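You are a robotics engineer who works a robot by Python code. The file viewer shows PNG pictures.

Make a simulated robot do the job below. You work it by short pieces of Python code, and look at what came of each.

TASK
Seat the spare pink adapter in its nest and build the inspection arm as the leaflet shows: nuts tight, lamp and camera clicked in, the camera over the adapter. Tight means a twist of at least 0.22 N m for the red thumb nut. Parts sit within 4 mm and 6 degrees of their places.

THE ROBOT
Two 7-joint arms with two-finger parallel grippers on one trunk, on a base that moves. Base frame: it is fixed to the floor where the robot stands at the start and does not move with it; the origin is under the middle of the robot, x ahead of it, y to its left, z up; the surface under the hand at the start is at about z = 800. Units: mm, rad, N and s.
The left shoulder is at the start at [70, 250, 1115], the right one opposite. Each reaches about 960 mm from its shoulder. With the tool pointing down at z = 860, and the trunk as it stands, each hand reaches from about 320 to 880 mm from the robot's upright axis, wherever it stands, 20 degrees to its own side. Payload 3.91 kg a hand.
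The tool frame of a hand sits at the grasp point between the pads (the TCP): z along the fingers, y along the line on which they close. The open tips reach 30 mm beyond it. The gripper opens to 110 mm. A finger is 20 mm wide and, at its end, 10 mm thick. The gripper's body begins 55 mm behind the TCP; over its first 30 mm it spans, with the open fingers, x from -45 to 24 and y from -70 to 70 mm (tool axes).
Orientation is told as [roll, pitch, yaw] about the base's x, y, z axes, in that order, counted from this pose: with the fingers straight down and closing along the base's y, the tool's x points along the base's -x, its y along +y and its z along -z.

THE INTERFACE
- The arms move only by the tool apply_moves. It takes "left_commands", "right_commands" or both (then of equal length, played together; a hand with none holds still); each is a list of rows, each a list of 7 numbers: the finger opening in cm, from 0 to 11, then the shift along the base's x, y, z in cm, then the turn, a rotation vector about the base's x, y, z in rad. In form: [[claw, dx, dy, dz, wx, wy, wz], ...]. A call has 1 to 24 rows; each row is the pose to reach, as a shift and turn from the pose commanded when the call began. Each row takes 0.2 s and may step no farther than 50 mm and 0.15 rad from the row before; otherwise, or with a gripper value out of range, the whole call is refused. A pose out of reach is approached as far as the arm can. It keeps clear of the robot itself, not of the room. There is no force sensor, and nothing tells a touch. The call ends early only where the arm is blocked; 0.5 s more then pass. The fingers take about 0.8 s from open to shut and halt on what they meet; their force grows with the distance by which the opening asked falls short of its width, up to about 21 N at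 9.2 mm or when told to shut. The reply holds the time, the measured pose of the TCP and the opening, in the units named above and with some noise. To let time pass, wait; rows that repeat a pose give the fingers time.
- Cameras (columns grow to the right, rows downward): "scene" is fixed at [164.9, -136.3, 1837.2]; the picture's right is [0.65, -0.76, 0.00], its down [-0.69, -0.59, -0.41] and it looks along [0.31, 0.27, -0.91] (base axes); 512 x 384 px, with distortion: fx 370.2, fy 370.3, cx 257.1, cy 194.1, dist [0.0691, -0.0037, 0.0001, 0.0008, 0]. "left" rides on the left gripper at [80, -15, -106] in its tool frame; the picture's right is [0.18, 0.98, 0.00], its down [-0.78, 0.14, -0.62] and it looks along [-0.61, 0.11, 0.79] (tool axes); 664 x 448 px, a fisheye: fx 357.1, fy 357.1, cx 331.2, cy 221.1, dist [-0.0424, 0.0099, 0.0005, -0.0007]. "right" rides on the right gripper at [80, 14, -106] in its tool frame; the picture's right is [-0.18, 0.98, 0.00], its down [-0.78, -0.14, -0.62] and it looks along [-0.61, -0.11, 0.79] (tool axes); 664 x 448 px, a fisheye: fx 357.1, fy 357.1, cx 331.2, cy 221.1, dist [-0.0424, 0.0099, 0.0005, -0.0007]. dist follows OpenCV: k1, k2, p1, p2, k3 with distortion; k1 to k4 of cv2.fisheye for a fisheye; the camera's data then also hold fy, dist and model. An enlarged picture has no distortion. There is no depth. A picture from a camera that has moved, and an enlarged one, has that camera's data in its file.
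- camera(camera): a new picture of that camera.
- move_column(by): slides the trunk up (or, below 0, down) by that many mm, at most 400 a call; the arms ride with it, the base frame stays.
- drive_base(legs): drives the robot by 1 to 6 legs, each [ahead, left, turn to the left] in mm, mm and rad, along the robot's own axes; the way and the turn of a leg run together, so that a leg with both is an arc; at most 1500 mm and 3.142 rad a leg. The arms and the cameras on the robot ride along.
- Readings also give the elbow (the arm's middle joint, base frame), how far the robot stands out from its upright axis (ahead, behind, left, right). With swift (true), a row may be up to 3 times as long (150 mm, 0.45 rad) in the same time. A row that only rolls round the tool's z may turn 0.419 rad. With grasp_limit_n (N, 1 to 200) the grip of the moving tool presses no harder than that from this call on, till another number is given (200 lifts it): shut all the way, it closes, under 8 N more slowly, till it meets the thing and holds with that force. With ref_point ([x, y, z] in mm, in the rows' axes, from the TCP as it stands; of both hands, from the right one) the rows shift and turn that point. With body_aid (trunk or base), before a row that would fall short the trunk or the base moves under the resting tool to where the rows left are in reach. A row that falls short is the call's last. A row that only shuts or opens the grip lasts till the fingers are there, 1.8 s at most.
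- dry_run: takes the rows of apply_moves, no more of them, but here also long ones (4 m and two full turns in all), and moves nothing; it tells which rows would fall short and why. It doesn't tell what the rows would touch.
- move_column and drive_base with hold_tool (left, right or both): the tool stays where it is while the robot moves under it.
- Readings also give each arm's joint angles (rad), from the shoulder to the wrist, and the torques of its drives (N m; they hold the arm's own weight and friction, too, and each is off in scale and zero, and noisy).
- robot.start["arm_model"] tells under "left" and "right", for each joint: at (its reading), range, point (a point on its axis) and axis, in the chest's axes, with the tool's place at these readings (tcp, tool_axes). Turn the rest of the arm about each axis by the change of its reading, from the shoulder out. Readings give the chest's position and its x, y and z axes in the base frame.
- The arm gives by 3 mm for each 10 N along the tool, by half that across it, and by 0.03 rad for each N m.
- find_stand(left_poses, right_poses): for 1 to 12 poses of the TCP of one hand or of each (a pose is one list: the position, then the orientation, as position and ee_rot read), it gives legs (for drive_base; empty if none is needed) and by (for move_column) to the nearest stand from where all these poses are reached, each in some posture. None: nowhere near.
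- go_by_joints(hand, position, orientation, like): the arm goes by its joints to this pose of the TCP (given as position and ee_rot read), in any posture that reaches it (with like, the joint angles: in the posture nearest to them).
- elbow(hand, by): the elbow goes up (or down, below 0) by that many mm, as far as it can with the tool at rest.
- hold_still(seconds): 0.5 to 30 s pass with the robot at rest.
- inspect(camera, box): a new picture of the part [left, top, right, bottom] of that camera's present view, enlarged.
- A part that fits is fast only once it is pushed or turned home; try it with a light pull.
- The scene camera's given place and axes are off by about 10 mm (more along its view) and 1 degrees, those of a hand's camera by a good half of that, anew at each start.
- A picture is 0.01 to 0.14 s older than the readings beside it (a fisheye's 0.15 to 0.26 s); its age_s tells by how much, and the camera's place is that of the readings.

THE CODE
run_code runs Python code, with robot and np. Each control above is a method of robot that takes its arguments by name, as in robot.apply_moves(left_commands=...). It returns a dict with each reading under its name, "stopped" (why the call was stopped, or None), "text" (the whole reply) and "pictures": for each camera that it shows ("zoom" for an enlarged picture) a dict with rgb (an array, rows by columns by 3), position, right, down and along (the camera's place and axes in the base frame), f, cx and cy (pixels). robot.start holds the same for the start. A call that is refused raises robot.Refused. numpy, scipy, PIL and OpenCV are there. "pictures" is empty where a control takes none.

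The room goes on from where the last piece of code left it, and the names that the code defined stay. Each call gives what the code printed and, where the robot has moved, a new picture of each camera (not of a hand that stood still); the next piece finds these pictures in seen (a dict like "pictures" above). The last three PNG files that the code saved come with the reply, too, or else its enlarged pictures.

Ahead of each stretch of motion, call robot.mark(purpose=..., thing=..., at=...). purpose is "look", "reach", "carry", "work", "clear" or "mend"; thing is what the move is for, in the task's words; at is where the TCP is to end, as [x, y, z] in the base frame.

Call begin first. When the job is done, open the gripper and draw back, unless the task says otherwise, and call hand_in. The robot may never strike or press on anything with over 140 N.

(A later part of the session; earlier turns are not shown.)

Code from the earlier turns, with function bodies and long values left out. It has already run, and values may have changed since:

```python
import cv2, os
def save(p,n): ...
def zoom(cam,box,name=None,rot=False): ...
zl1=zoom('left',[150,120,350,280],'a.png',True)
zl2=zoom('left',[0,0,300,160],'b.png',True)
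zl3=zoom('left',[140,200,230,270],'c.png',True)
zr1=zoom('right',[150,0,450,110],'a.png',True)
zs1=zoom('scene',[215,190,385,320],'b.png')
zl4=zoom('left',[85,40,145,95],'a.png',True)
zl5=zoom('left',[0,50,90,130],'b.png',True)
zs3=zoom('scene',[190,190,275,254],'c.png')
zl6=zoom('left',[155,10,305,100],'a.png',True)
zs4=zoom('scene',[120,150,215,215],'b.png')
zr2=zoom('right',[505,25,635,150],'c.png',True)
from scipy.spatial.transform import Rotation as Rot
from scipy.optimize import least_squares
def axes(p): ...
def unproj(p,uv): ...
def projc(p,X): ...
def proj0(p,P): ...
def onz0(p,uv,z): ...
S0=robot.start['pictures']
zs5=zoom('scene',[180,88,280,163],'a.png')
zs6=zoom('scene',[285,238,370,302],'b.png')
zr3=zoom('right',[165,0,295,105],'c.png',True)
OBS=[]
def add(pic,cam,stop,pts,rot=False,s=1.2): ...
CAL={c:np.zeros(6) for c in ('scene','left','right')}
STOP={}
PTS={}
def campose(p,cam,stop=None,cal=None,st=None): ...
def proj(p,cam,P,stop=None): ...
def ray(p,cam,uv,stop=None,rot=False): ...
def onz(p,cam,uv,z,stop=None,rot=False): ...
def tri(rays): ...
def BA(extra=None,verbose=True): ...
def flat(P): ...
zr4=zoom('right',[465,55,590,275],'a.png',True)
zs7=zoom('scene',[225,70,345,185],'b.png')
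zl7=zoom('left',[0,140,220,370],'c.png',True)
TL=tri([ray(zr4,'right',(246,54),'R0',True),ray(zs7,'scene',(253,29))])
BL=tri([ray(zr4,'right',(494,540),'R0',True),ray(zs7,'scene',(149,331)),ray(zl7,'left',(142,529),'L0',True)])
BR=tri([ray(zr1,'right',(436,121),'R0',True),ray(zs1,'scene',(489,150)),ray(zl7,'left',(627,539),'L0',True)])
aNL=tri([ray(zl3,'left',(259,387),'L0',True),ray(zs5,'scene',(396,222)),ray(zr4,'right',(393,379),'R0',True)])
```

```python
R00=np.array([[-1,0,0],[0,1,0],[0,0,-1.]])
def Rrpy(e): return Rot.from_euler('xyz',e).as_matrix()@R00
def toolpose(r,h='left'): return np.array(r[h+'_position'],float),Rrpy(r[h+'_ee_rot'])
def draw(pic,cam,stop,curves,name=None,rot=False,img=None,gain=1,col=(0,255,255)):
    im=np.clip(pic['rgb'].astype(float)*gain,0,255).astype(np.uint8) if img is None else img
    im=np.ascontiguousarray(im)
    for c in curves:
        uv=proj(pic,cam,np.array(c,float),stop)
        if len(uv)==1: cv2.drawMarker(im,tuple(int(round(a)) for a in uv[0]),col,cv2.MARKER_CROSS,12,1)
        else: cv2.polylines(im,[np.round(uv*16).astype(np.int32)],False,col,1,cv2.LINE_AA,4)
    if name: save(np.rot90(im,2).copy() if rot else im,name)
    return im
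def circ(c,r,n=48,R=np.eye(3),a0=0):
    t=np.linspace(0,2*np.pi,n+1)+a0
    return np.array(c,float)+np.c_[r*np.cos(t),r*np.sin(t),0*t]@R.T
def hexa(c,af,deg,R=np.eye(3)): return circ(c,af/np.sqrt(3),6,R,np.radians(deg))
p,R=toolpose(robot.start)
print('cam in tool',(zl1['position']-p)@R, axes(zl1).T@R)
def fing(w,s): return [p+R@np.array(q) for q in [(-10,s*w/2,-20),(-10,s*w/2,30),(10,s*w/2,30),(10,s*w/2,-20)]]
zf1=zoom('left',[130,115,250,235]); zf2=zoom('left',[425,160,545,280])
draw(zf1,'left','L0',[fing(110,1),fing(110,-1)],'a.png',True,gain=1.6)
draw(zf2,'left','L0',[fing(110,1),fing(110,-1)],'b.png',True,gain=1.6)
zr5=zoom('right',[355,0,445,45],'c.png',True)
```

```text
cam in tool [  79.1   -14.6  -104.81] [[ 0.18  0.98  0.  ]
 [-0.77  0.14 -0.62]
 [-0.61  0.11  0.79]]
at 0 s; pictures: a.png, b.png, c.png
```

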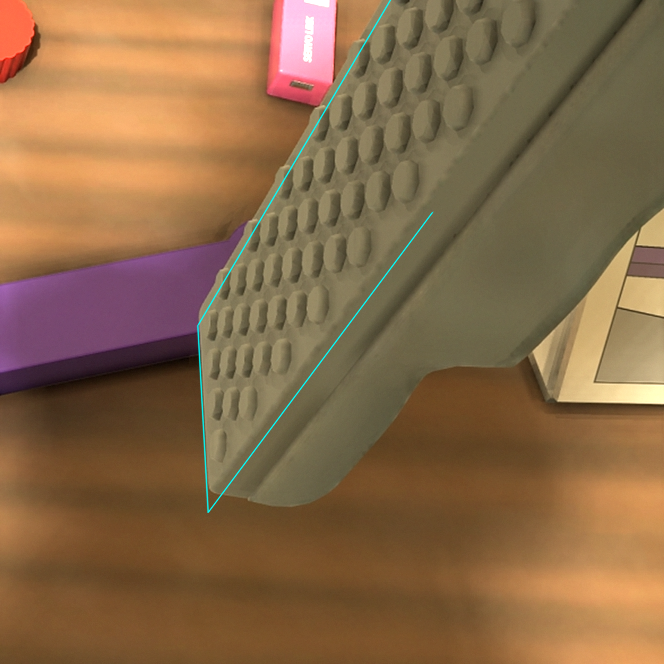

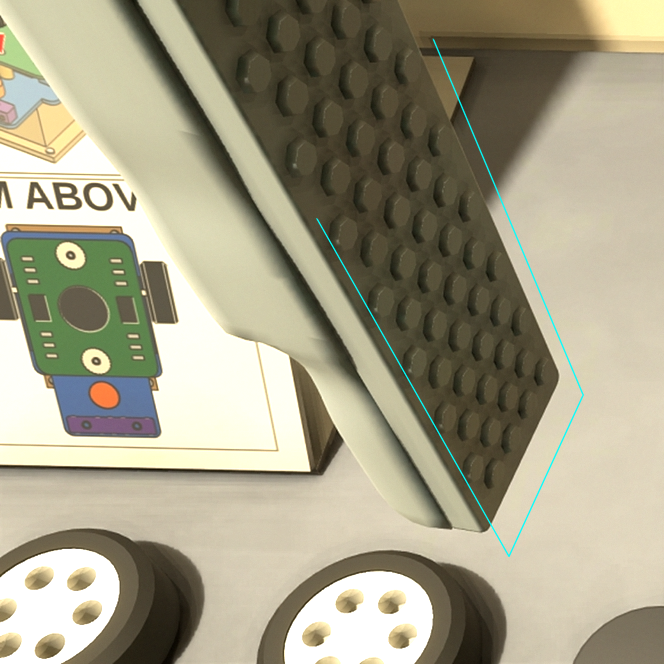

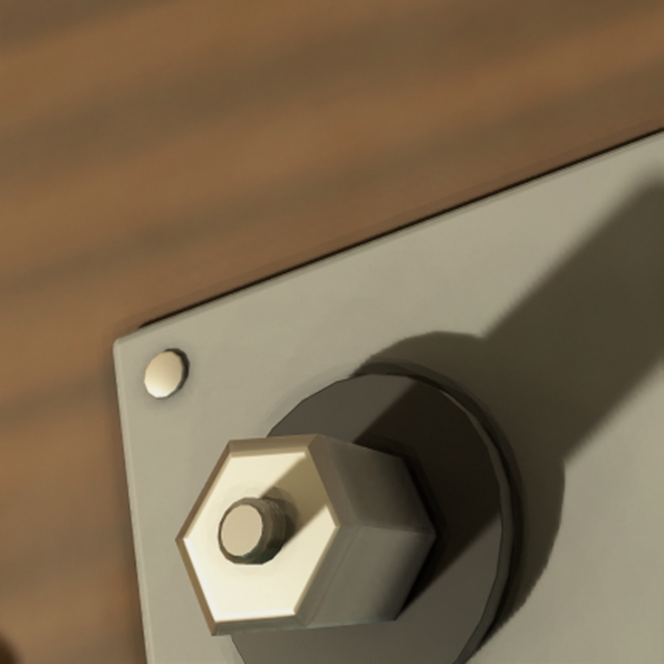

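```python
from scipy.spatial.transform import Slerp
def Rz(d): return Rot.from_euler('z',d,degrees=True).as_matrix()
def Rx(d): return Rot.from_euler('x',d,degrees=True).as_matrix()
def Ry(d): return Rot.from_euler('y',d,degrees=True).as_matrix()
def RT(yaw,lean=0): return Rz(yaw)@Ry(-lean)@R00     # lean>0: top of the hand toward the camera side
CMD={h:dict(p=np.array(robot.start[h+'_position'],float),R=R00.copy(),w=110.) for h in ('left','right')}
LAST=robot.start
def rv(R): return Rot.from_matrix(R).as_rotvec()
def dense(h,wps,blend=25):
    # wps: list of (p,R,w); returns a dense, corner-rounded path
    P=[CMD[h]['p']];Rs=[CMD[h]['R']];W=[CMD[h]['w']]
    for q,Rq,w in wps:
        q=np.array(q,float);p0,R0,w0=P[-1],Rs[-1],W[-1]
        Rq=R0 if Rq is None else Rq; w=w0 if w is None else w
        v=rv(Rq@R0.T); n=max(2,int(np.linalg.norm(q-p0)/1.0),int(np.linalg.norm(v)/0.003))
        for t in np.linspace(0,1,n+1)[1:]:
            P.append(p0+(q-p0)*t);Rs.append(Rot.from_rotvec(v*t).as_matrix()@R0);W.append(w0+(w-w0)*t)
    P=np.array(P);Q=P.copy()
    if blend and len(wps)>1:
        for i in range(len(P)):
            k=min(blend,i,len(P)-1-i); Q[i]=P[i-k:i+k+1].mean(0)
    return Q,Rs,np.array(W)
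def sample(path,v=42,om=0.135,n=None,ease=True):
    P,Rs,W=path
    a=Rot.from_matrix(np.array(Rs)); da=(a[1:]*a[:-1].inv()).magnitude()
    s=np.r_[0,np.cumsum(np.maximum(np.maximum(np.linalg.norm(np.diff(P,axis=0),axis=1)/v,da/om),1e-6))]
    if n is None: n=int(np.ceil(s[-1]))+(1 if ease and s[-1]>1.5 else 0)
    n=max(n,1); wt=np.ones(n)
    if ease and n>=3: wt[0]=wt[-1]=0.5
    out=[]
    for t in np.cumsum(wt)/wt.sum()*s[-1]:
        i=min(max(np.searchsorted(s,t),1),len(s)-1); f=np.clip((t-s[i-1])/(s[i]-s[i-1]),0,1)
        out.append((P[i-1]+(P[i]-P[i-1])*f,Rot.from_rotvec(rv(Rs[i]@Rs[i-1].T)*f).as_matrix()@Rs[i-1],W[i-1]+(W[i]-W[i-1])*f))
    return out
def rows(h,poses):
    c=CMD[h]; return [[float(np.clip(w/10,0,11))]+[float(a) for a in (q-c['p'])/10]+[float(a) for a in rv(Rq@c['R'].T)] for q,Rq,w in poses]
def show(r,h='left'):
    p,R=toolpose(r,h)
    print(h,'t',r['time_s'],'pos',p,'rot',np.degrees(r[h+'_ee_rot']),'w',r[h+'_width'],'err',p-CMD[h]['p'],np.degrees(rv(R@CMD[h]['R'].T)),'stopped',r['stopped'])
    print('   q',r[h+'_joint angles'],'tq',r[h+'_joint torques'],'elbow',r[h+'_elbow'])
def play(L=None,Rr=None,quiet=False,**kw):
    global LAST
    n=len(L or Rr); k=int(np.ceil(n/24)); m=int(np.ceil(n/k))
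    for i in range(0,n,m):
        a={}
        if L: a['left_commands']=rows('left',L[i:i+m])
        if Rr: a['right_commands']=rows('right',Rr[i:i+m])
        r=robot.apply_moves(**a,**kw); LAST=r
        for h,X in (('left',L),('right',Rr)):
            if X: q,Rq,w=X[i:i+m][-1]; CMD[h]=dict(p=np.array(q),R=Rq,w=w)
        if r['stopped']: print('STOPPED',r['text']); break
    if not quiet:
        if L: show(r,'left')
        if Rr: show(r,'right')
    return r
def dry(h,poses):
    print(robot.dry_run(**{h+'_commands':rows(h,poses)})['text'])
AD=np.array([681.5,254.,803.])
Rad=RT(-96.5,10)
pg=AD+[0,0,7]-Rad[:,2]*30
pre=pg-Rad[:,2]*90+[0,15,0]
print(pg,pre,Rad)
Rpark=Rz(76)@Ry(-45)@R00; print(Rpark)
park=np.array([360,-385,1010.])
dry('left',[(pre,Rad,70),(pg,Rad,70),(pre,Rad,70),(np.array([560,270,1000.]),Rad,70),(np.array([450,50,1010.]),RT(-85,10),70),(np.array([431,-162,845.]),RT(-81,10),70)])
dry('right',[(park,Rpark,110)])
```

```text
[682.09 259.18 839.54] [683.86 289.7  928.18] [[ 0.11  0.99 -0.02]
 [ 0.98 -0.11 -0.17]
 [-0.17  0.   -0.98]]
[[-0.17 -0.97  0.17]
 [-0.69  0.24  0.69]
 [-0.71  0.   -0.71]]
left hand would fall short: row 2, 5, 6 (row 2: joint 1, 2 at its end (1 is at the shoulder); short by 46.0 mm and 0.0 rad; another posture of the arm reaches the last pose; with body_aid the robot looks for a place from which the rows are in reach)
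right hand would fall short: row 1 (row 1: joint 6, 7 at its end (1 is at the shoulder); short by 111.0 mm and 0.401 rad; another posture of the arm reaches the last pose; with body_aid the robot looks for a place from which the rows are in reach)
at 0 s; pictures: scene
```

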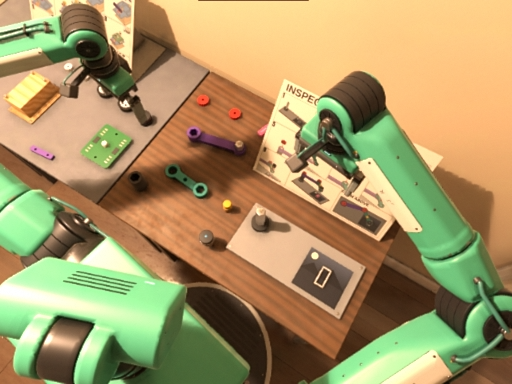

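```python
AM=robot.start['arm_model']
def rod(a,t):
    K=np.array([[0,-a[2],a[1]],[a[2],0,-a[0]],[-a[1],a[0],0]]); return np.eye(3)+np.sin(t)*K+(1-np.cos(t))*K@K
def fk(h,q,chest=None,cax=None):
    m=AM[h]; R=np.eye(3); t=np.zeros(3); pts=[]; axs=[]
    for i in range(7):
        a=np.array(m['axis'][i]);a=a/np.linalg.norm(a); c=np.array(m['point'][i])
        pts.append(R@c+t); axs.append(R@a)
        Ri=rod(a,q[i]-m['at'][i]); t=R@(c-Ri@c)+t; R=R@Ri
    ch=np.array(robot.start['chest position'] if chest is None else chest); A=np.array(robot.start['chest axes'] if cax is None else cax).T
    return ch+A@(R@np.array(m['tcp'])+t), A@R@np.array(m['tool_axes']).T, ch+np.array(pts)@A.T, np.array(axs)@A.T
def ik(h,p,R,q0,dz=0,iters=60,center=0.0,lim=True):
    rg=np.array(AM[h]['range']); q=np.array(q0,float); ch=np.array(robot.start['chest position'])+[0,0,dz]
    for it in range(iters):
        pp,RR,pts,axs=fk(h,q,ch)
        e=np.r_[(p-pp)/300,rv(R@RR.T)]
        J=np.r_[np.cross(axs,pp-pts).T/300,axs.T]
        Ji=J.T@np.linalg.inv(J@J.T+1e-4*np.eye(6))
        dq=Ji@e
        if center:
            x=(q-rg.mean(1))/(rg[:,1]-rg[:,0])*2
            dq+=(np.eye(7)-Ji@J)@(-center*x**5*(it<iters-8))
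        q=q+dq/max(1,np.abs(dq).max()/0.3)
        if lim: q=np.clip(q,rg[:,0],rg[:,1])
        if not center and np.linalg.norm(e)<1e-5: break
    return q,np.linalg.norm(e),pts
print(fk('left',robot.start['left_joint angles'])[:2])
q0=robot.start['left_joint angles']
for dz in (0,150,250):
    print('dz',dz); q=q0
    for n,p_,R_ in [('pre',pre,Rad),('pg',pg,Rad),('mid',[450,50,1010],RT(-85,10)),('nest',[431,-162,845],RT(-81,10)),('sleeve',[291,405,875],RT(0)),('post',[434,60,960],RT(0)),('purple',[540,360,835],RT(-67)),('elbow',[495,-77,980],RT(-60)),('camera',[298,136,880],RT(0)),('camseat',[431,-166,950],RT(0))]:
        q,e,pts=ik('left',np.array(p_,float),R_,q,dz,center=0.5); print(n,q,round(e,4),pts[3])
```

```text
(array([ 373.22,  437.16, 1110.26]), array([[-1.,  0.,  0.],
       [ 0.,  1.,  0.],
       [-0.,  0., -1.]]))
dz 0
pre [-1.14  2.5   0.83  1.37  2.2  -1.14 -1.24] 0.0 [ 374.88  478.04 1238.87]
pg [-1.15  2.57  0.7   1.37  2.27 -0.94 -1.24] 0.1975 [ 389.23  456.85 1239.92]
mid [-0.99  2.57  1.17  2.1   1.99 -1.08 -0.07] 0.0941 [ 362.75  452.32 1298.31]
nest [-1.15  2.57  1.16  2.01  1.52 -0.9   0.57] 1.1082 [ 388.98  452.37 1247.63]
sleeve [-0.7   1.22  0.64  2.51  1.35 -1.74  0.71] 0.0129 [   2.07  629.93 1007.84]
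post [-1.11  2.57  1.18  2.13  1.85 -1.22  1.54] 0.1774 [ 381.23  452.26 1265.01]
purple [-0.98  2.32  0.48  1.87  1.84 -0.89 -0.44] 0.0 [ 310.37  537.85 1255.06]
elbow [-1.15  2.57  1.31  1.83  1.88 -1.3   0.51] 0.7342 [ 388.33  451.53 1250.44]
camera [-1.12  2.57  0.95  2.51  1.47 -1.05  1.92] 0.1244 [ 384.23  454.18 1255.89]
camseat [-1.15  2.57  1.32  1.92  1.83 -1.2   1.84] 1.0661 [ 388.29  451.49 1250.59]
dz 150
pre [-1.15  2.57  0.6   1.32  2.35 -0.83 -1.36] 0.3649 [ 388.93  458.21 1388.42]
pg [-1.15  2.57  0.56  1.32  2.37 -0.67 -1.35] 0.7222 [ 388.8   458.71 1387.93]
mid [-1.15  2.57  0.99  2.12  1.63 -0.87  0.08] 0.2571 [ 389.38  453.74 1394.55]
nest [-1.15  2.57  0.96  2.02  1.12 -0.76  0.84] 1.4488 [ 389.41  454.04 1393.99]
sleeve [-0.03  1.57 -0.71  2.35  1.01 -1.07  0.92] 0.0 [  84.91  649.94 1251.7 ]
post [ 1.41  0.51 -1.73  2.08  1.33 -1.43  1.6 ] 0.0 [ 424.65  426.4  1204.73]
purple [ 0.95  1.01 -1.37  1.7   1.2  -1.29 -0.46] 0.0 [ 260.51  577.34 1134.26]
elbow [ 1.48  0.15 -1.71  1.68  1.46 -1.43  0.5 ] 0.0 [ 466.82  288.39 1225.  ]
camera [ 1.    0.74 -1.71  2.39  0.9  -1.54  1.69] 0.0 [ 327.9   504.6  1093.89]
camseat [ 1.39 -0.07 -1.71  1.6   1.38 -1.45  1.7 ] 0.0 [ 460.2   200.25 1188.39]
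dz 250
pre [-1.15  2.57  0.52  1.28  2.43 -0.67 -1.44] 0.7422 [ 388.66  459.19 1487.48]
pg [-1.15  2.57  0.54  1.29  2.37 -0.53 -1.37] 1.1191 [ 388.7   459.04 1487.62]
mid [-1.06  2.57  0.26  2.14  2.79  0.16 -0.8 ] 0.987 [ 374.5   463.58 1513.1 ]
nest [-1.15  2.57  1.1   2.51  2.86  1.84 -2.17] 2.7902 [ 389.18  452.86 1496.42]
sleeve [-1.15  2.57 -0.19  2.18  2.86  0.43 -0.34] 0.4045 [ 382.64  471.   1482.14]
post [-1.15  2.57  0.17  2.16  2.86  0.3   0.56] 1.1111 [ 386.26  464.96 1483.65]
purple [-1.15  2.57  0.27  1.61  1.81 -0.33 -0.33] 0.714 [ 387.07  463.29 1484.5 ]
elbow [-1.15  2.57  0.95  1.88  1.51 -0.88  0.73] 1.1569 [ 389.41  454.07 1493.95]
camera [-1.15  2.57  0.53  2.35  0.65 -0.87  2.4 ] 0.9186 [ 388.65  459.21 1487.47]
camseat [-1.15  2.57  1.    1.98  1.33 -0.9   2.14] 1.5097 [ 389.37  453.65 1494.72]
at 0 s; pictures: none, as the robot has not moved
```

```python
qn=[1.0,0.8,-1.5,1.7,1.2,-1.3,-0.5]
for dz in (0,80,150):
    print('dz',dz); q=qn
    for n,p_,R_ in [('pre',pre,Rad),('pg',pg,Rad),('mid',[450,50,1010],RT(-85,10)),('nest',[431,-162,845],RT(-81,10)),('sleeve',[291,405,875],RT(0)),('postHi',[434,60,1010],RT(0)),('post',[434,60,885],RT(0)),('purple',[540,360,835],RT(-67)),('nutA',[633,479,835],RT(0)),('green',[391,300,835],RT(93)),('elbow',[480,-100,980],RT(-126)),('camera',[298,136,880],RT(0)),('camseat',[431,-166,950],RT(0))]:
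        q,e,pts=ik('left',np.array(p_,float),R_,q,dz,center=0.5); print(n,q,round(e,4),pts[3])
qr=robot.start['right_joint angles']
for dz in (0,80,150):
  for yaw in (45,60,76):
    q,e,pts=ik('right',park,Rz(yaw)@Ry(-45)@R00,qr,dz,center=0.5,iters=150); print(dz,yaw,q,round(e,4),pts[3])
```

```text
dz 0
pre [ 1.54  0.77 -1.52  1.37  1.7  -1.52 -1.09] 0.0 [ 370.79  514.37 1106.28]
pg [ 1.36  0.72 -1.46  1.36  1.58 -1.42 -1.06] 0.0 [ 378.57  497.49 1051.44]
mid [ 1.78  0.58 -1.57  2.09  1.78 -1.41  0.04] 0.0 [ 408.6   451.28 1187.2 ]
nest [ 1.43  0.02 -1.66  1.74  1.36 -1.34  0.33] 0.0 [ 466.47  238.   1058.07]
sleeve [ 0.72  1.8  -1.01  2.51  1.44 -1.27  0.8 ] 0.0151 [  30.03  643.66 1175.82]
postHi [ 1.9   0.51 -1.67  2.1   1.85 -1.48  1.56] 0.0 [ 410.12  428.78 1227.66]
post [ 1.61  0.51 -1.73  2.12  1.53 -1.43  1.61] 0.0 [ 429.19  426.9  1126.87]
purple [ 1.33  1.11 -1.51  1.87  1.42 -1.46 -0.41] 0.0 [ 260.56  599.3  1069.02]
nutA [ 1.34  1.05 -1.46  1.4   1.47 -1.46  0.35] 0.0 [ 280.98  587.04 1066.58]
green [ 1.04  1.23 -1.28  2.34  1.3  -1.54  2.72] 0.0 [ 205.02  620.02 1042.13]
elbow [ 0.81 -0.4  -0.05  1.68 -1.71 -2.01  3.  ] 1.6436 [349.12  92.72 873.91]
camera [ 0.94  0.55 -0.58  1.84 -2.86 -2.01  1.72] 2.2449 [362.71 446.16 923.96]
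camseat [ 2.68 -0.4  -2.5   1.67 -2.86 -0.75  0.69] 0.3706 [ 246.8    82.51 1432.55]
dz 80
pre [ 1.38  0.76 -1.46  1.35  1.59 -1.44 -1.11] 0.0 [ 369.03  510.32 1137.46]
pg [ 1.2   0.68 -1.4   1.29  1.47 -1.36 -1.1 ] 0.0 [ 374.16  484.72 1081.17]
mid [ 1.61  0.58 -1.61  2.12  1.58 -1.37  0.06] 0.0 [ 415.7   451.95 1207.31]
nest [ 1.23  0.02 -1.66  1.68  1.17 -1.35  0.27] 0.0 [ 446.56  239.66 1058.08]
sleeve [ 0.56  1.69 -1.12  2.45  1.19 -1.15  0.87] 0.0 [  61.93  649.27 1223.71]
postHi [ 1.73  0.51 -1.72  2.13  1.65 -1.44  1.6 ] 0.0 [ 425.26  427.51 1246.83]
post [ 1.4   0.51 -1.73  2.07  1.32 -1.43  1.6 ] 0.0 [ 423.84  426.35 1129.93]
purple [ 1.12  1.07 -1.43  1.8   1.3  -1.37 -0.43] 0.0 [ 260.93  590.38 1104.57]
nutA [ 1.15  1.   -1.36  1.33  1.39 -1.37  0.33] 0.0 [ 283.84  575.92 1102.53]
green [ 0.55  1.12 -0.95  2.26  1.06 -1.56  2.63] 0.0 [ 178.12  602.95 1039.18]
elbow [ 0.62 -0.4  -0.04  1.69 -1.52 -2.01  3.  ] 1.5744 [299.26  92.81 905.97]
camera [ 0.51 -0.4   0.42  2.   -2.01 -2.01  3.  ] 2.2733 [268.09 101.03 879.72]
camseat [ 2.48 -0.4  -2.57  1.67 -2.86 -0.6   0.66] 0.5963 [ 366.08  126.26 1434.32]
dz 150
pre [ 1.23  0.72 -1.4   1.29  1.5  -1.38 -1.15] 0.0 [ 366.26  500.26 1164.27]
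pg [ 1.07  0.62 -1.33  1.18  1.38 -1.3  -1.17] 0.0 [ 368.85  465.78 1107.71]
mid [ 1.44  0.58 -1.62  2.1   1.4  -1.35  0.05] 0.0 [ 413.06  451.31 1217.1 ]
nest [ 1.04  0.03 -1.62  1.58  1.01 -1.35  0.18] 0.0 [ 414.96  239.86 1061.  ]
sleeve [ 0.4   1.57 -1.13  2.35  1.01 -1.07  0.92] 0.0 [  84.68  649.95 1251.45]
postHi [ 1.55  0.51 -1.73  2.11  1.46 -1.43  1.61] 0.0 [ 429.33  426.7  1253.29]
post [ 1.2   0.5  -1.7   2.    1.15 -1.44  1.54] 0.0 [ 405.34  424.96 1132.58]
purple [ 0.95  1.01 -1.37  1.7   1.2  -1.29 -0.46] 0.0 [ 260.41  577.31 1134.04]
nutA [ 1.    0.93 -1.28  1.23  1.31 -1.29  0.28] 0.0 [ 287.17  559.07 1131.34]
green [ 0.21  0.95 -0.69  2.15  0.85 -1.59  2.47] 0.0 [ 135.75  568.55 1030.84]
elbow [ 0.45 -0.4  -0.01  1.7  -1.33 -2.01  3.  ] 1.5011 [249.84  93.37 942.57]
camera [ 0.44 -0.4   0.76  2.51 -1.52 -2.01  3.  ] 1.9718 [246.56 106.57 934.7 ]
camseat [ 1.03 -0.4  -2.17  0.03 -2.86 -2.01  1.34] 1.9061 [ 386.37   77.85 1088.96]
0 45 [ 2.33  2.05 -2.    2.44 -1.34  1.24 -3.  ] 0.4499 [ -46.96 -614.44  996.58]
0 60 [ 2.68  2.09 -2.24  2.34 -1.23  1.48 -3.  ] 0.6761 [  -4.91 -608.32  951.99]
0 76 [ 2.9   2.09 -2.43  2.24 -1.13  1.67 -3.  ] 0.8819 [  34.16 -608.33  939.18]
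80 45 [ 1.98  2.05 -2.04  2.43 -1.44  0.92 -3.  ] 0.5995 [ -79.48 -614.49 1122.44]
80 60 [ 2.51  2.16 -2.34  2.34 -1.36  1.33 -3.  ] 0.8408 [ -44.7  -593.24 1022.95]
80 76 [ 2.84  2.25 -2.51  2.24 -1.31  1.67 -3.  ] 1.0181 [   8.08 -573.67  966.87]
150 45 [ 1.55  1.93 -1.98  2.38 -1.49  0.54 -3.  ] 0.6929 [ -52.62 -631.24 1260.45]
150 60 [ 2.35  2.14 -2.46  2.29 -1.42  1.12 -3.  ] 0.9854 [ -63.76 -597.09 1116.07]
150 76 [ 2.73  2.31 -2.57  2.19 -1.41  1.57 -3.  ] 1.1728 [ -20.47 -557.34 1024.16]
at 0 s; pictures: none, as the robot has not moved
```

```python
def ikc(h,p,R,q0,off,**k): return ik(h,np.array(p,float)-off,R,q0,0,**k)
KEY=[('pre',pre,Rad),('pg',pg,Rad),('mid',[450,50,1010],RT(-85,10)),('nest',[431,-162,845],RT(-81,10)),('sleeve',[291,405,875],RT(0)),('sleeveUp',[291,405,950],RT(0)),('postHi',[434,60,1010],RT(0)),('post',[434,60,885],RT(0)),('purple',[540,360,835],RT(-67)),('nutA',[633,479,835],RT(0)),('green',[391,300,835],RT(93)),('elbow',[480,-100,980],RT(-126)),('camera',[298,136,880],RT(0)),('cameraUp',[298,136,960],RT(0)),('camseat',[431,-166,950],RT(0))]
for off in ([-80,0,0],[-80,0,60],[0,0,180]):
    print('off',off)
    for n,p_,R_ in KEY:
        q,e,pts=ikc('left',p_,R_,qn,np.array(off),center=0.5); print(n,q,round(e,4),pts[3]+off)
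def pose6(p,R): return [float(a) for a in p]+[float(a) for a in Rot.from_matrix(R@R00.T).as_euler('xyz')]
print(robot.find_stand(left_poses=[pose6(p_,R_) for n,p_,R_ in KEY if n not in('pre','mid','post')])['text'])
for off in ([-80,0,0],[0,0,180]):
  for tilt in (45,60):
    for pk in ([340,-380,1000],[400,-400,1030]):
        q,e,pts=ikc('right',pk,Rx(tilt)@R00,qr,np.array(off),center=0.5,iters=150); print(off,tilt,pk,q,round(e,4),pts[3]+off)
```

```text
off [-80, 0, 0]
pre [ 1.53  0.56 -1.48  0.96  1.67 -1.56 -1.29] 0.0 [ 338.78  446.62 1102.18]
pg [ 1.38  0.51 -1.41  0.95  1.56 -1.47 -1.26] 0.0 [ 342.2   428.81 1047.8 ]
mid [ 1.75  0.54 -1.57  1.86  1.77 -1.44 -0.16] 0.0 [ 338.87  436.67 1176.93]
nest [ 1.42  0.02 -1.61  1.53  1.4  -1.35  0.1 ] 0.0 [ 385.6   238.4  1052.22]
sleeve [ 0.91  1.55 -1.07  2.33  1.45 -1.46  0.78] 0.0 [  15.68  649.53 1106.7 ]
sleeveUp [ 1.12  1.56 -1.04  2.34  1.63 -1.64  0.78] 0.0 [  13.9   649.72 1114.27]
postHi [ 1.86  0.48 -1.68  1.87  1.82 -1.52  1.37] 0.0 [ 339.57  418.06 1214.57]
post [ 1.59  0.49 -1.7   1.89  1.55 -1.45  1.4 ] 0.0 [ 353.22  418.82 1120.4 ]
purple [ 1.38  0.95 -1.53  1.59  1.46 -1.46 -0.53] 0.0 [ 233.86  564.28 1067.83]
nutA [ 1.37  0.84 -1.45  1.04  1.47 -1.48  0.2 ] 0.0 [ 268.13  533.11 1060.45]
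green [ 1.2   1.11 -1.39  2.12  1.35 -1.52  2.62] 0.0 [ 173.8   599.39 1047.1 ]
elbow [ 1.75  0.07 -1.65  1.44  1.76 -1.52 -0.84] 0.0 [ 384.55  257.74 1183.57]
camera [ 1.58  0.74 -1.73  2.36  1.46 -1.46  1.63] 0.0 [ 299.62  504.1  1112.77]
cameraUp [ 1.81  0.74 -1.7   2.36  1.72 -1.47  1.61] 0.0 [ 290.94  504.92 1184.39]
camseat [ 1.7  -0.07 -1.65  1.44  1.71 -1.5   1.5 ] 0.0 [ 384.44  200.83 1164.57]
off [-80, 0, 60]
pre [ 1.42  0.55 -1.43  0.95  1.6  -1.5  -1.31] 0.0 [ 337.5   443.22 1125.82]
pg [ 1.27  0.48 -1.35  0.89  1.49 -1.42 -1.31] 0.0 [ 339.61  416.07 1071.24]
mid [ 1.63  0.54 -1.58  1.88  1.65 -1.4  -0.15] 0.0 [ 342.9   438.44 1194.81]
nest [ 1.28  0.02 -1.6   1.48  1.27 -1.34  0.07] 0.0 [ 373.44  236.42 1059.14]
sleeve [ 0.78  1.51 -1.12  2.29  1.31 -1.35  0.79] 0.0 [  25.14  648.23 1151.55]
sleeveUp [ 0.95  1.56 -1.06  2.33  1.49 -1.5   0.78] 0.0 [  14.19  649.66 1169.13]
postHi [ 1.74  0.49 -1.7   1.89  1.69 -1.48  1.39] 0.0 [ 348.53  419.18 1231.9 ]
post [ 1.45  0.48 -1.69  1.86  1.42 -1.43  1.4 ] 0.0 [ 351.25  417.12 1129.32]
purple [ 1.24  0.92 -1.47  1.54  1.37 -1.4  -0.54] 0.0 [ 233.41  557.09 1091.63]
nutA [ 1.25  0.8  -1.37  0.98  1.4  -1.42  0.17] 0.0 [ 269.89  522.19 1084.99]
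green [ 0.92  1.06 -1.21  2.06  1.2  -1.52  2.58] 0.0 [ 162.02  590.11 1051.48]
elbow [ 1.64  0.07 -1.67  1.45  1.65 -1.49 -0.82] 0.0 [ 389.78  258.15 1199.31]
camera [ 1.38  0.74 -1.72  2.32  1.28 -1.47  1.61] 0.0 [ 293.7   503.98 1113.63]
cameraUp [ 1.64  0.74 -1.72  2.37  1.53 -1.46  1.63] 0.0 [ 299.05  504.21 1191.88]
camseat [ 1.58 -0.07 -1.67  1.43  1.59 -1.47  1.51] 0.0 [ 387.54  200.27 1175.91]
off [0, 0, 180]
pre [ 1.18  0.7  -1.37  1.25  1.47 -1.35 -1.17] 0.0 [ 364.75  493.87 1175.77]
pg [ 1.02  0.59 -1.3   1.13  1.35 -1.27 -1.2 ] 0.0 [ 366.4   455.   1119.62]
mid [ 1.36  0.58 -1.61  2.08  1.33 -1.35  0.04] 0.0 [ 408.62  450.69 1220.19]
nest [ 0.96  0.02 -1.6   1.53  0.94 -1.34  0.13] 0.0 [ 397.79  238.67 1064.41]
sleeve [ 0.33  1.52 -1.12  2.29  0.94 -1.05  0.93] 0.0 [  90.95  648.4  1260.1 ]
sleeveUp [ 0.44  1.65 -1.08  2.42  1.12 -1.11  0.9 ] 0.0 [  72.35  650.05 1311.68]
postHi [ 1.47  0.51 -1.73  2.09  1.39 -1.43  1.61] 0.0 [ 427.34  426.53 1254.29]
post [ 1.12  0.5  -1.67  1.95  1.08 -1.43  1.51] 0.0 [ 393.81  423.52 1134.78]
purple [ 0.88  0.97 -1.33  1.65  1.16 -1.26 -0.48] 0.0 [ 258.79  569.7  1144.3 ]
nutA [ 0.94  0.89 -1.25  1.17  1.28 -1.26  0.26] 0.0 [ 289.14  549.47 1143.79]
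green [ 0.12  0.87 -0.61  2.09  0.76 -1.59  2.4 ] 0.0 [ 116.96  549.3  1032.58]
elbow [ 1.41  0.09 -1.72  1.65  1.4  -1.43 -0.62] 0.0 [ 464.59  265.78 1226.99]
camera [ 0.88  0.74 -1.67  2.34  0.82 -1.53  1.64] 0.0 [ 307.21  505.46 1097.25]
cameraUp [ 1.19  0.73 -1.75  2.47  1.05 -1.53  1.78] 0.0 [ 357.98  500.91 1173.86]
camseat [ 1.31 -0.07 -1.71  1.58  1.31 -1.45  1.68] 0.0 [ 453.09  200.8  1187.99]
legs: [[150.0, 75.0, 0.0]]
by: 300.0
[-80, 0, 0] 45 [340, -380, 1000] [ 1.21  1.61 -1.17  2.04 -0.81  1.3  -2.8 ] 0.0 [  -4.37 -650.44 1120.75]
[-80, 0, 0] 45 [400, -400, 1030] [ 0.58  1.29 -0.26  1.83 -0.99  1.61 -2.63] 0.0 [  69.58 -633.1  1028.8 ]
[-80, 0, 0] 60 [340, -380, 1000] [ 1.41  1.63 -1.47  1.98 -0.55  1.24 -3.  ] 0.0154 [ -14.36 -650.49 1117.22]
[-80, 0, 0] 60 [400, -400, 1030] [ 0.37  1.11  0.04  1.78 -0.92  1.66 -2.63] 0.0 [  72.5  -609.15  957.5 ]
[0, 0, 180] 45 [340, -380, 1000] [ 1.33  1.7  -1.83  2.13 -0.93  0.93 -3.  ] 0.1543 [  36.13 -649.06 1298.04]
[0, 0, 180] 45 [400, -400, 1030] [ 1.02  1.61 -1.4   1.99 -0.85  1.04 -3.  ] 0.1272 [  73.78 -650.5  1296.15]
[0, 0, 180] 60 [340, -380, 1000] [ 1.55  1.69 -2.14  2.01 -0.6   1.   -3.  ] 0.4631 [  39.85 -649.27 1285.27]
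[0, 0, 180] 60 [400, -400, 1030] [ 0.95  1.59 -1.43  1.88 -0.52  1.09 -3.  ] 0.4149 [  80.03 -650.39 1290.9 ]
at 0 s; pictures: scene
```

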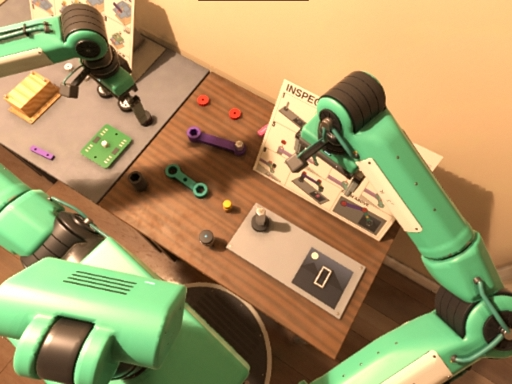

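```python
OFF=np.array([-80,60,0.])
for n,p_,R_ in KEY:
    q,e,pts=ikc('left',p_,R_,qn,OFF,center=0.5); print(n,q,round(e,4),pts[3]+OFF)
pR,RR=toolpose(robot.start,'right')
cT={'right':(np.array([80,14,-106.]),RR.T@axes(S0['right'])),'left':(np.array([80,-15,-106.]),toolpose(robot.start)[1].T@axes(S0['left']))}
def campx(h,p,R,P): return projc(S0[h],(np.atleast_2d(P)-(p+R@cT[h][0]))@(R@cT[h][1]))
TG=np.array([[434,60,940],[434,60,860],[495,-77,950],[431,-167,810],[431,-167,950.]])
rgR=np.array(AM['right']['range'])
def cost(q):
    p,R,pts,_=fk('right',q,np.array(robot.start['chest position'])+OFF)
    uv=campx('right',p,R,TG); C=p+R@cT['right'][0]
    x=(q-rgR.mean(1))/(rgR[:,1]-rgR[:,0])*2
    h=lambda a:np.maximum(a,0)
    return np.r_[(q-qr)*0.6,h(np.abs(x)-0.85)*30,h(45-uv[:,1])/5,h(uv[:,1]-160)/5,h(110-uv[:,0])/5,h(uv[:,0]-550)/5,h(p[1]+385)/5,h(C[1]+400)/5,(C-[400,-470,1020])/[50,40,25],h(930-p[2])/5,h(1000-pts[3][2])/20]
best=None
for s in range(6):
    so=least_squares(cost,np.clip(np.array(qr)+np.random.randn(7)*0.4*(s>0),rgR[:,0]+.01,rgR[:,1]-.01))
    p,R,pts,_=fk('right',so.x,np.array(robot.start['chest position'])+OFF)
    print(round(so.cost,2),so.x,p,np.degrees(Rot.from_matrix(R@R00.T).as_euler('xyz')),'cam',p+R@cT['right'][0],'elb',pts[3],campx('right',p,R,TG).round().ravel())
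    if best is None or so.cost<best[0]: best=(so.cost,so.x,p,R)
```

```text
pre [ 1.53  0.49 -1.48  0.98  1.66 -1.55 -1.19] 0.0 [ 352.52  479.97 1101.88]
pg [ 1.38  0.43 -1.42  0.96  1.55 -1.46 -1.18] 0.0 [ 355.63  458.82 1046.34]
mid [ 1.75  0.39 -1.57  1.78  1.76 -1.43 -0.09] 0.0 [ 361.99  443.12 1180.6 ]
nest [ 1.4  -0.13 -1.59  1.36  1.39 -1.36  0.08] 0.0 [ 378.5   237.74 1048.4 ]
sleeve [ 1.18  1.41 -1.33  2.39  1.42 -1.52  0.98] 0.0 [  69.72  701.46 1086.89]
sleeveUp [ 1.5   1.42 -1.41  2.4   1.63 -1.64  0.99] 0.0 [  71.29  702.1  1111.88]
postHi [ 1.85  0.34 -1.67  1.78  1.83 -1.51  1.42] 0.0 [ 360.21  422.72 1217.97]
post [ 1.6   0.34 -1.71  1.8   1.57 -1.44  1.46] 0.0 [ 374.35  422.65 1122.54]
purple [ 1.4   0.86 -1.56  1.62  1.46 -1.46 -0.4 ] 0.0 [ 261.7   600.69 1068.63]
nutA [ 1.38  0.8  -1.48  1.14  1.47 -1.48  0.34] 0.0 [ 279.02  582.26 1061.82]
green [ 1.23  0.97 -1.42  2.12  1.33 -1.56  2.77] 0.0 [ 219.66  628.38 1035.11]
elbow [ 1.73 -0.08 -1.63  1.28  1.75 -1.54 -0.84] 0.0 [ 382.28  257.32 1176.56]
camera [ 1.61  0.54 -1.75  2.29  1.49 -1.43  1.75] 0.0 [ 342.54  499.98 1123.54]
cameraUp [ 1.82  0.55 -1.71  2.29  1.73 -1.43  1.72] 0.0 [ 331.37  501.83 1198.87]
camseat [ 1.68 -0.23 -1.63  1.25  1.7  -1.52  1.47] 0.0 [ 373.09  199.74 1154.59]
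0.77 [ 0.83  1.26 -0.94  1.38 -0.44  1.72 -2.57] [ 420.09 -384.64  937.56] [72.69 40.89  2.55] cam [ 393.35 -482.96 1023.87] elb [  98.05 -566.53 1030.84] [437.  44. 402.  77. 473.  96. 335. 160. 429.  73.]
220.44 [ 1.88  1.05 -2.21  0.76 -2.22  1.25 -2.78] [ 524.37 -835.76 1024.56] [-55.43 -19.66 -16.8 ] cam [ 464.12 -718.09 1043.43] elb [ 197.45 -528.39 1168.39] [ 97. 161. 286. 217. 359. 230. 552. 190.  99. 182.]
0.77 [ 0.83  1.26 -0.94  1.38 -0.44  1.72 -2.57] [ 420.08 -384.64  937.56] [72.69 40.89  2.55] cam [ 393.35 -482.96 1023.87] elb [  98.05 -566.53 1030.84] [437.  44. 402.  77. 473.  96. 335. 160. 429.  73.]
0.77 [ 0.83  1.26 -0.94  1.38 -0.44  1.72 -2.57] [ 420.08 -384.64  937.56] [72.69 40.89  2.55] cam [ 393.35 -482.96 1023.87] elb [  98.05 -566.53 1030.84] [437.  44. 402.  77. 473.  96. 335. 160. 429.  73.]
0.77 [ 0.83  1.26 -0.94  1.38 -0.44  1.72 -2.57] [ 420.08 -384.64  937.56] [72.69 40.89  2.55] cam [ 393.35 -482.96 1023.87] elb [  98.05 -566.53 1030.84] [437.  44. 402.  77. 473.  96. 335. 160. 429.  73.]
0.77 [ 0.83  1.26 -0.94  1.38 -0.44  1.72 -2.57] [ 420.1  -384.64  937.56] [72.7  40.89  2.55] cam [ 393.35 -482.96 1023.87] elb [  98.05 -566.53 1030.83] [437.  44. 402.  77. 473.  96. 334. 160. 429.  73.]
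at 0 s; pictures: none, as the robot has not moved
```

```python
CH=np.array(robot.start['chest position'])+OFF
qpark,park,Rpark=best[1:]
for t in np.linspace(0,1,9):
    p,R,pts,_=fk('right',np.array(qr)*(1-t)+qpark*t,CH); print('R',p,'wrist',pts[5],'elb',pts[3])
pre=pg-Rad[:,2]*100+[-15,35,0]
qpre,e,pts=ikc('left',pre,Rad,qn,OFF,center=0.5)
for t in np.linspace(0,1,13):
    p,R,pts,_=fk('left',np.array(q0)*(1-t)+qpre*t,CH); print('L',p,'z',R[:,2],'cam',p+R@cT['left'][0],'wrist',pts[5],'elb',pts[3])
print(campx('left',pre,Rad,[AD+[0,0,10],PTS['nutB'],PTS['pstud'],BL]))
```

```text
R [ 415.87   20.96 1202.26] wrist [ 415.33   21.1  1392.26] elb [ 355.93 -306.01 1228.79]
R [ 438.21  -21.73 1166.33] wrist [ 476.07  -45.96 1350.94] elb [ 351.66 -349.63 1179.02]
R [ 454.32  -66.78 1128.25] wrist [ 523.27 -117.76 1297.8 ] elb [ 335.96 -391.12 1132.14]
R [ 464.01 -114.29 1089.42] wrist [ 554.3  -192.91 1236.96] elb [ 309.91 -429.9  1090.81]
R [ 467.2  -164.34 1051.26] wrist [ 567.78 -269.9  1173.09] elb [ 275.16 -465.46 1057.39]
R [ 463.93 -216.82 1015.32] wrist [ 563.65 -347.15 1111.09] elb [ 233.92 -497.31 1033.74]
R [ 454.5  -271.45  983.22] wrist [ 543.25 -423.03 1055.67] elb [ 188.77 -525.01 1021.14]
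R [ 439.52 -327.67  956.73] wrist [ 509.17 -495.92 1010.98] elb [ 142.51 -548.19 1020.21]
R [ 420.09 -384.64  937.56] wrist [ 465.05 -564.22  980.3 ] elb [  98.05 -566.53 1030.84]
L [ 293.22  497.16 1110.26] z [ 0.  0. -1.] cam [ 213.11  482.15 1216.18] wrist [ 292.99  497.19 1300.26] elb [ -24.33  683.66 1257.68]
L [ 314.75  524.51 1093.97] z [ 0.04 -0.12 -0.99] cam [ 230.03  527.06 1197.3 ] wrist [ 307.44  548.31 1282.34] elb [ -24.04  698.12 1211.94]
L [ 339.14  544.45 1070.45] z [ 0.07 -0.24 -0.97] cam [ 251.    564.49 1168.9 ] wrist [ 326.52  589.55 1254.59] elb [ -13.83  706.93 1167.09]
L [ 367.34  554.54 1041.95] z [ 0.08 -0.33 -0.94] cam [ 277.73  591.63 1133.91] wrist [ 351.91  617.96 1220.39] elb [   5.8   709.96 1125.4 ]
L [ 399.44  553.4  1011.28] z [ 0.08 -0.41 -0.91] cam [ 310.87  606.77 1095.95] wrist [ 384.02  631.72 1183.7 ] elb [  33.87  707.21 1088.97]
L [434.71 540.87 981.38] z [ 0.07 -0.47 -0.88] cam [ 350.02  609.4  1058.8 ] wrist [ 422.    630.24 1148.57] elb [  68.92  698.74 1059.6 ]
L [471.77 518.   954.8 ] z [ 0.04 -0.51 -0.86] cam [ 393.96  600.17 1025.89] wrist [ 464.    614.15 1118.49] elb [ 109.14  684.75 1038.71]
L [509.04 486.88 933.45] z [ 0.01 -0.52 -0.86] cam [ 440.94  580.64 1000.02] wrist [ 507.54  585.17 1096.04] elb [ 152.45  665.51 1027.24]
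L [545.1  450.39 918.57] z [-0.03 -0.5  -0.86] cam [489.11 553.09 983.22] wrist [ 550.02  545.82 1082.79] elb [ 196.64  641.38 1025.64]
L [579.09 411.74 910.89] z [-0.05 -0.46 -0.89] cam [536.83 520.03 976.84] wrist [ 589.14  499.1  1079.32] elb [ 239.46  612.79 1033.83]
L [610.81 374.1  910.98] z [-0.07 -0.39 -0.92] cam [582.76 483.91 981.81] wrist [ 623.23  448.11 1085.53] elb [ 278.79  580.24 1051.24]
L [640.61 340.08 919.6 ] z [-0.06 -0.29 -0.95] cam [625.86 446.71 998.82] wrist [ 651.28  395.73 1100.96] elb [ 312.71  544.27 1076.81]
L [669.06 311.43 938.03] z [-0.02 -0.17 -0.98] cam [ 665.15  409.7  1028.52] wrist [ 672.82  344.23 1125.14] elb [ 339.62  505.44 1109.13]
[[349.2  147.32]
 [335.01  -2.41]
 [192.37 161.87]
 [201.17 192.04]]
at 0 s; pictures: none, as the robot has not moved
```

```python
robot.mark(purpose='reach',thing='pink adapter',at=[float(a) for a in pre])
r=robot.drive_base(legs=[[-80,60,0]]); print(r['text'])
robot.mark(purpose='clear',thing='right hand out of the space above the base plate',at=[float(a) for a in park])
p6=pose6(park,Rpark)
r=robot.go_by_joints(hand='right',position=p6[:3],orientation=p6[3:],like=[float(a) for a in qpark])
CMD['right']=dict(p=park.copy(),R=Rpark,w=110.); show(r,'right'); LAST=r
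```

```text
time_s: 1.8
left_position: [296.9, 498.3, 1109.9]
left_ee_rot: [-0.001, 0.001, 0.002]
left_width: 110.1
left_joint angles: [0.236, 1.932, 0.11, 2.152, 2.061, -1.658, 0.579]
left_joint torques: [7.81, 18.51, 6.91, -4.54, 0.08, -0.13, 0.04]
left_elbow: [-25.0, 682.8, 1259.2]
right_position: [420.8, 22.9, 1200.2]
right_ee_rot: [-0.001, 0.002, 0.001]
right_width: 110.0
right_joint angles: [1.854, 0.34, -1.182, 1.656, -1.232, 2.011, -1.696]
right_joint torques: [22.58, 0.74, 8.31, -2.42, 0.08, -0.13, 0.02]
right_elbow: [358.2, -306.2, 1229.6]
trunk travel left (down, up): [-550.0, 390.0]
robot x, y, heading: [-78.4, 59.0, 0.004]
stands out: [545.0, 290.0, 709.0, 442.0]
chest position: [-74.4, 60.4, 1114.1]
chest axes: [[1.0, 0.0012, -0.0034], [-0.0012, 1.0, -0.0009], [0.0034, 0.0009, 1.0]]
right t 5.2 pos [ 419.2 -384.4  938. ] rot [72.54 40.74  2.58] w 110.0 err [-0.89  0.24  0.44] [-0.11 -0.16  0.13] stopped None
   q [0.792, 1.272, -0.899, 1.398, -0.443, 1.719, -2.567] tq [13.72, 14.9, 8.56, 1.47, 0.89, 0.03, -0.14] elbow [92.6, -568.8, 1031.2]
at 5 s; pictures: scene, right, left
```

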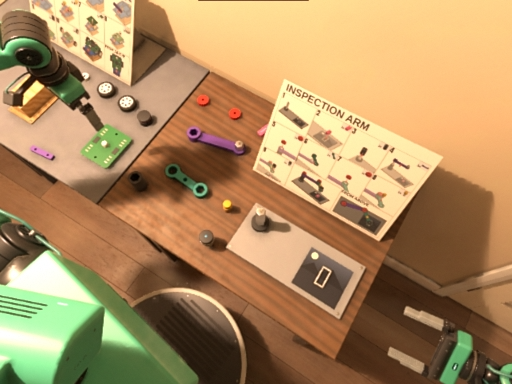

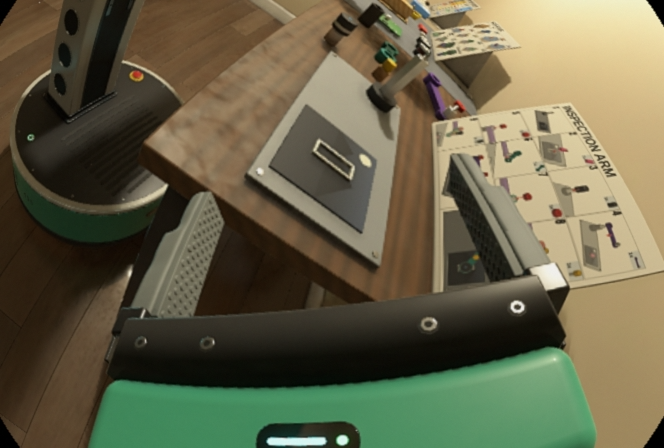

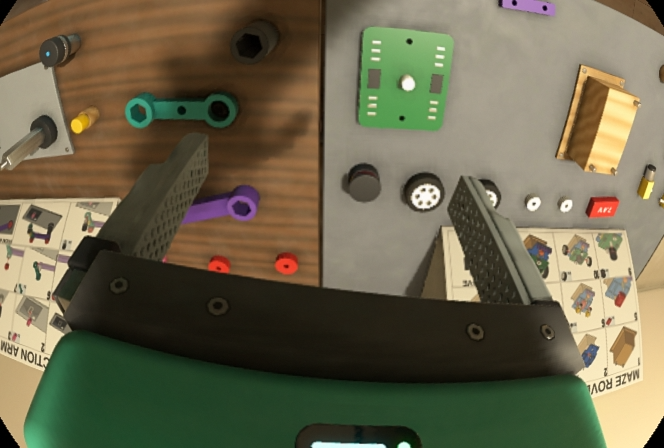

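```python
_unproj,_projc=unproj,projc
def unproj(p,uv):
    d=_unproj(p,uv); return d@p['Q'].T if 'Q' in p else d
def projc(p,X):
    X=np.atleast_2d(X); return _projc(p,X@p['Q'] if 'Q' in p else X)
FULL={}
def fresh(cam):
    FULL[cam]=robot.camera(camera=cam)['pictures'][cam]; return FULL[cam]
def look(cam,stop,P,size,N=664,up=(0,0,1),gain=1):
    full=FULL[cam]; P=np.array(P,float); C,R=campose(full,cam,stop)
    d=P-C; dist=np.linalg.norm(d); a=d/dist
    up=np.array(up,float)
    if abs(up@a)>0.995: up=np.array([1.,0,0])
    rt=np.cross(a,up); rt/=np.linalg.norm(rt); dn=np.cross(a,rt)
    uv=proj(full,cam,[P+size/2*(rt*np.cos(t)+dn*np.sin(t))*1.08 for t in np.linspace(0,6.28,16)],stop)
    H,W=full['rgb'].shape[:2]
    box=[max(0,int(uv[:,0].min())),max(0,int(uv[:,1].min())),min(W,int(uv[:,0].max())+1),min(H,int(uv[:,1].max())+1)]
    if box[2]-box[0]<8 or box[3]-box[1]<8: print('out of view',P); return None
    z=robot.inspect(camera=cam,box=box)['pictures']['zoom']
    Q=R.T@np.array([rt,dn,a]).T; f=N*dist/size
    Kv=np.array([[f,0,(N-1)/2],[0,f,(N-1)/2],[0,0,1]]); Kz=np.array([[z['f'],0,z['cx']],[0,z['f'],z['cy']],[0,0,1]])
    im=cv2.warpPerspective(z['rgb'],Kz@Q@np.linalg.inv(Kv),(N,N),flags=cv2.INTER_CUBIC|cv2.WARP_INVERSE_MAP)
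    if gain!=1: im=(255*np.clip(im/255.,0,1)**(1/gain)).astype(np.uint8)
    return dict(rgb=im,position=z['position'],right=z['right'],down=z['down'],along=z['along'],f=f,cx=(N-1)/2,cy=(N-1)/2,Q=Q,cam=cam,stop=stop)
def mont(ims,name,cols=2):
    ims=[i['rgb'] if isinstance(i,dict) else i for i in ims]
    while len(ims)%cols: ims.append(np.zeros_like(ims[0]))
    save(np.vstack([np.hstack(ims[i:i+cols]) for i in range(0,len(ims),cols)]),name)
def ov(v,curves,col=(0,255,255),img=None): return draw(v,v['cam'],v['stop'],curves,col=col,img=img)
def vadd(v,pts,off=(0,0),s=1.5): add(v,v['cam'],v['stop'],{k:(a-off[0],b-off[1]) for k,(a,b) in pts.items()},False,s)
def vz(v,uv,z,off=(0,0)): return onz(v,v['cam'],np.array(uv,float)-off,z,v['stop'])
def vray(v,uv,off=(0,0)): return ray(v,v['cam'],np.array(uv,float)-off,v['stop'])
for c in ('scene','left','right'): fresh(c)
print(FULL['right']['position'],seen['right']['position'])
a1=look('right','R1',[434,60,870],140,500); a2=look('right','R1',[434,60,912],60,500); a3=look('right','R1',[431,-167,812],90,500); a4=look('right','R1',[440,-170,810],230,500)
mont([a1,a2,a3,a4],'a.png')
b1=look('left','L1',[291,405,850],90,500,up=(1,0,0),gain=1.8); b2=look('left','L1',[392,310,815],180,500,gain=1.3); b3=look('left','L1',[434,60,880],170,500); b4=look('left','L1',[298,136,835],90,500,gain=1.3)
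mont([b1,b2,b3,b4],'b.png')
```

```text
[ 394.7 -481.7 1023. ] [ 394.7 -481.7 1023. ]
at 5 s; pictures: a.png, b.png
```

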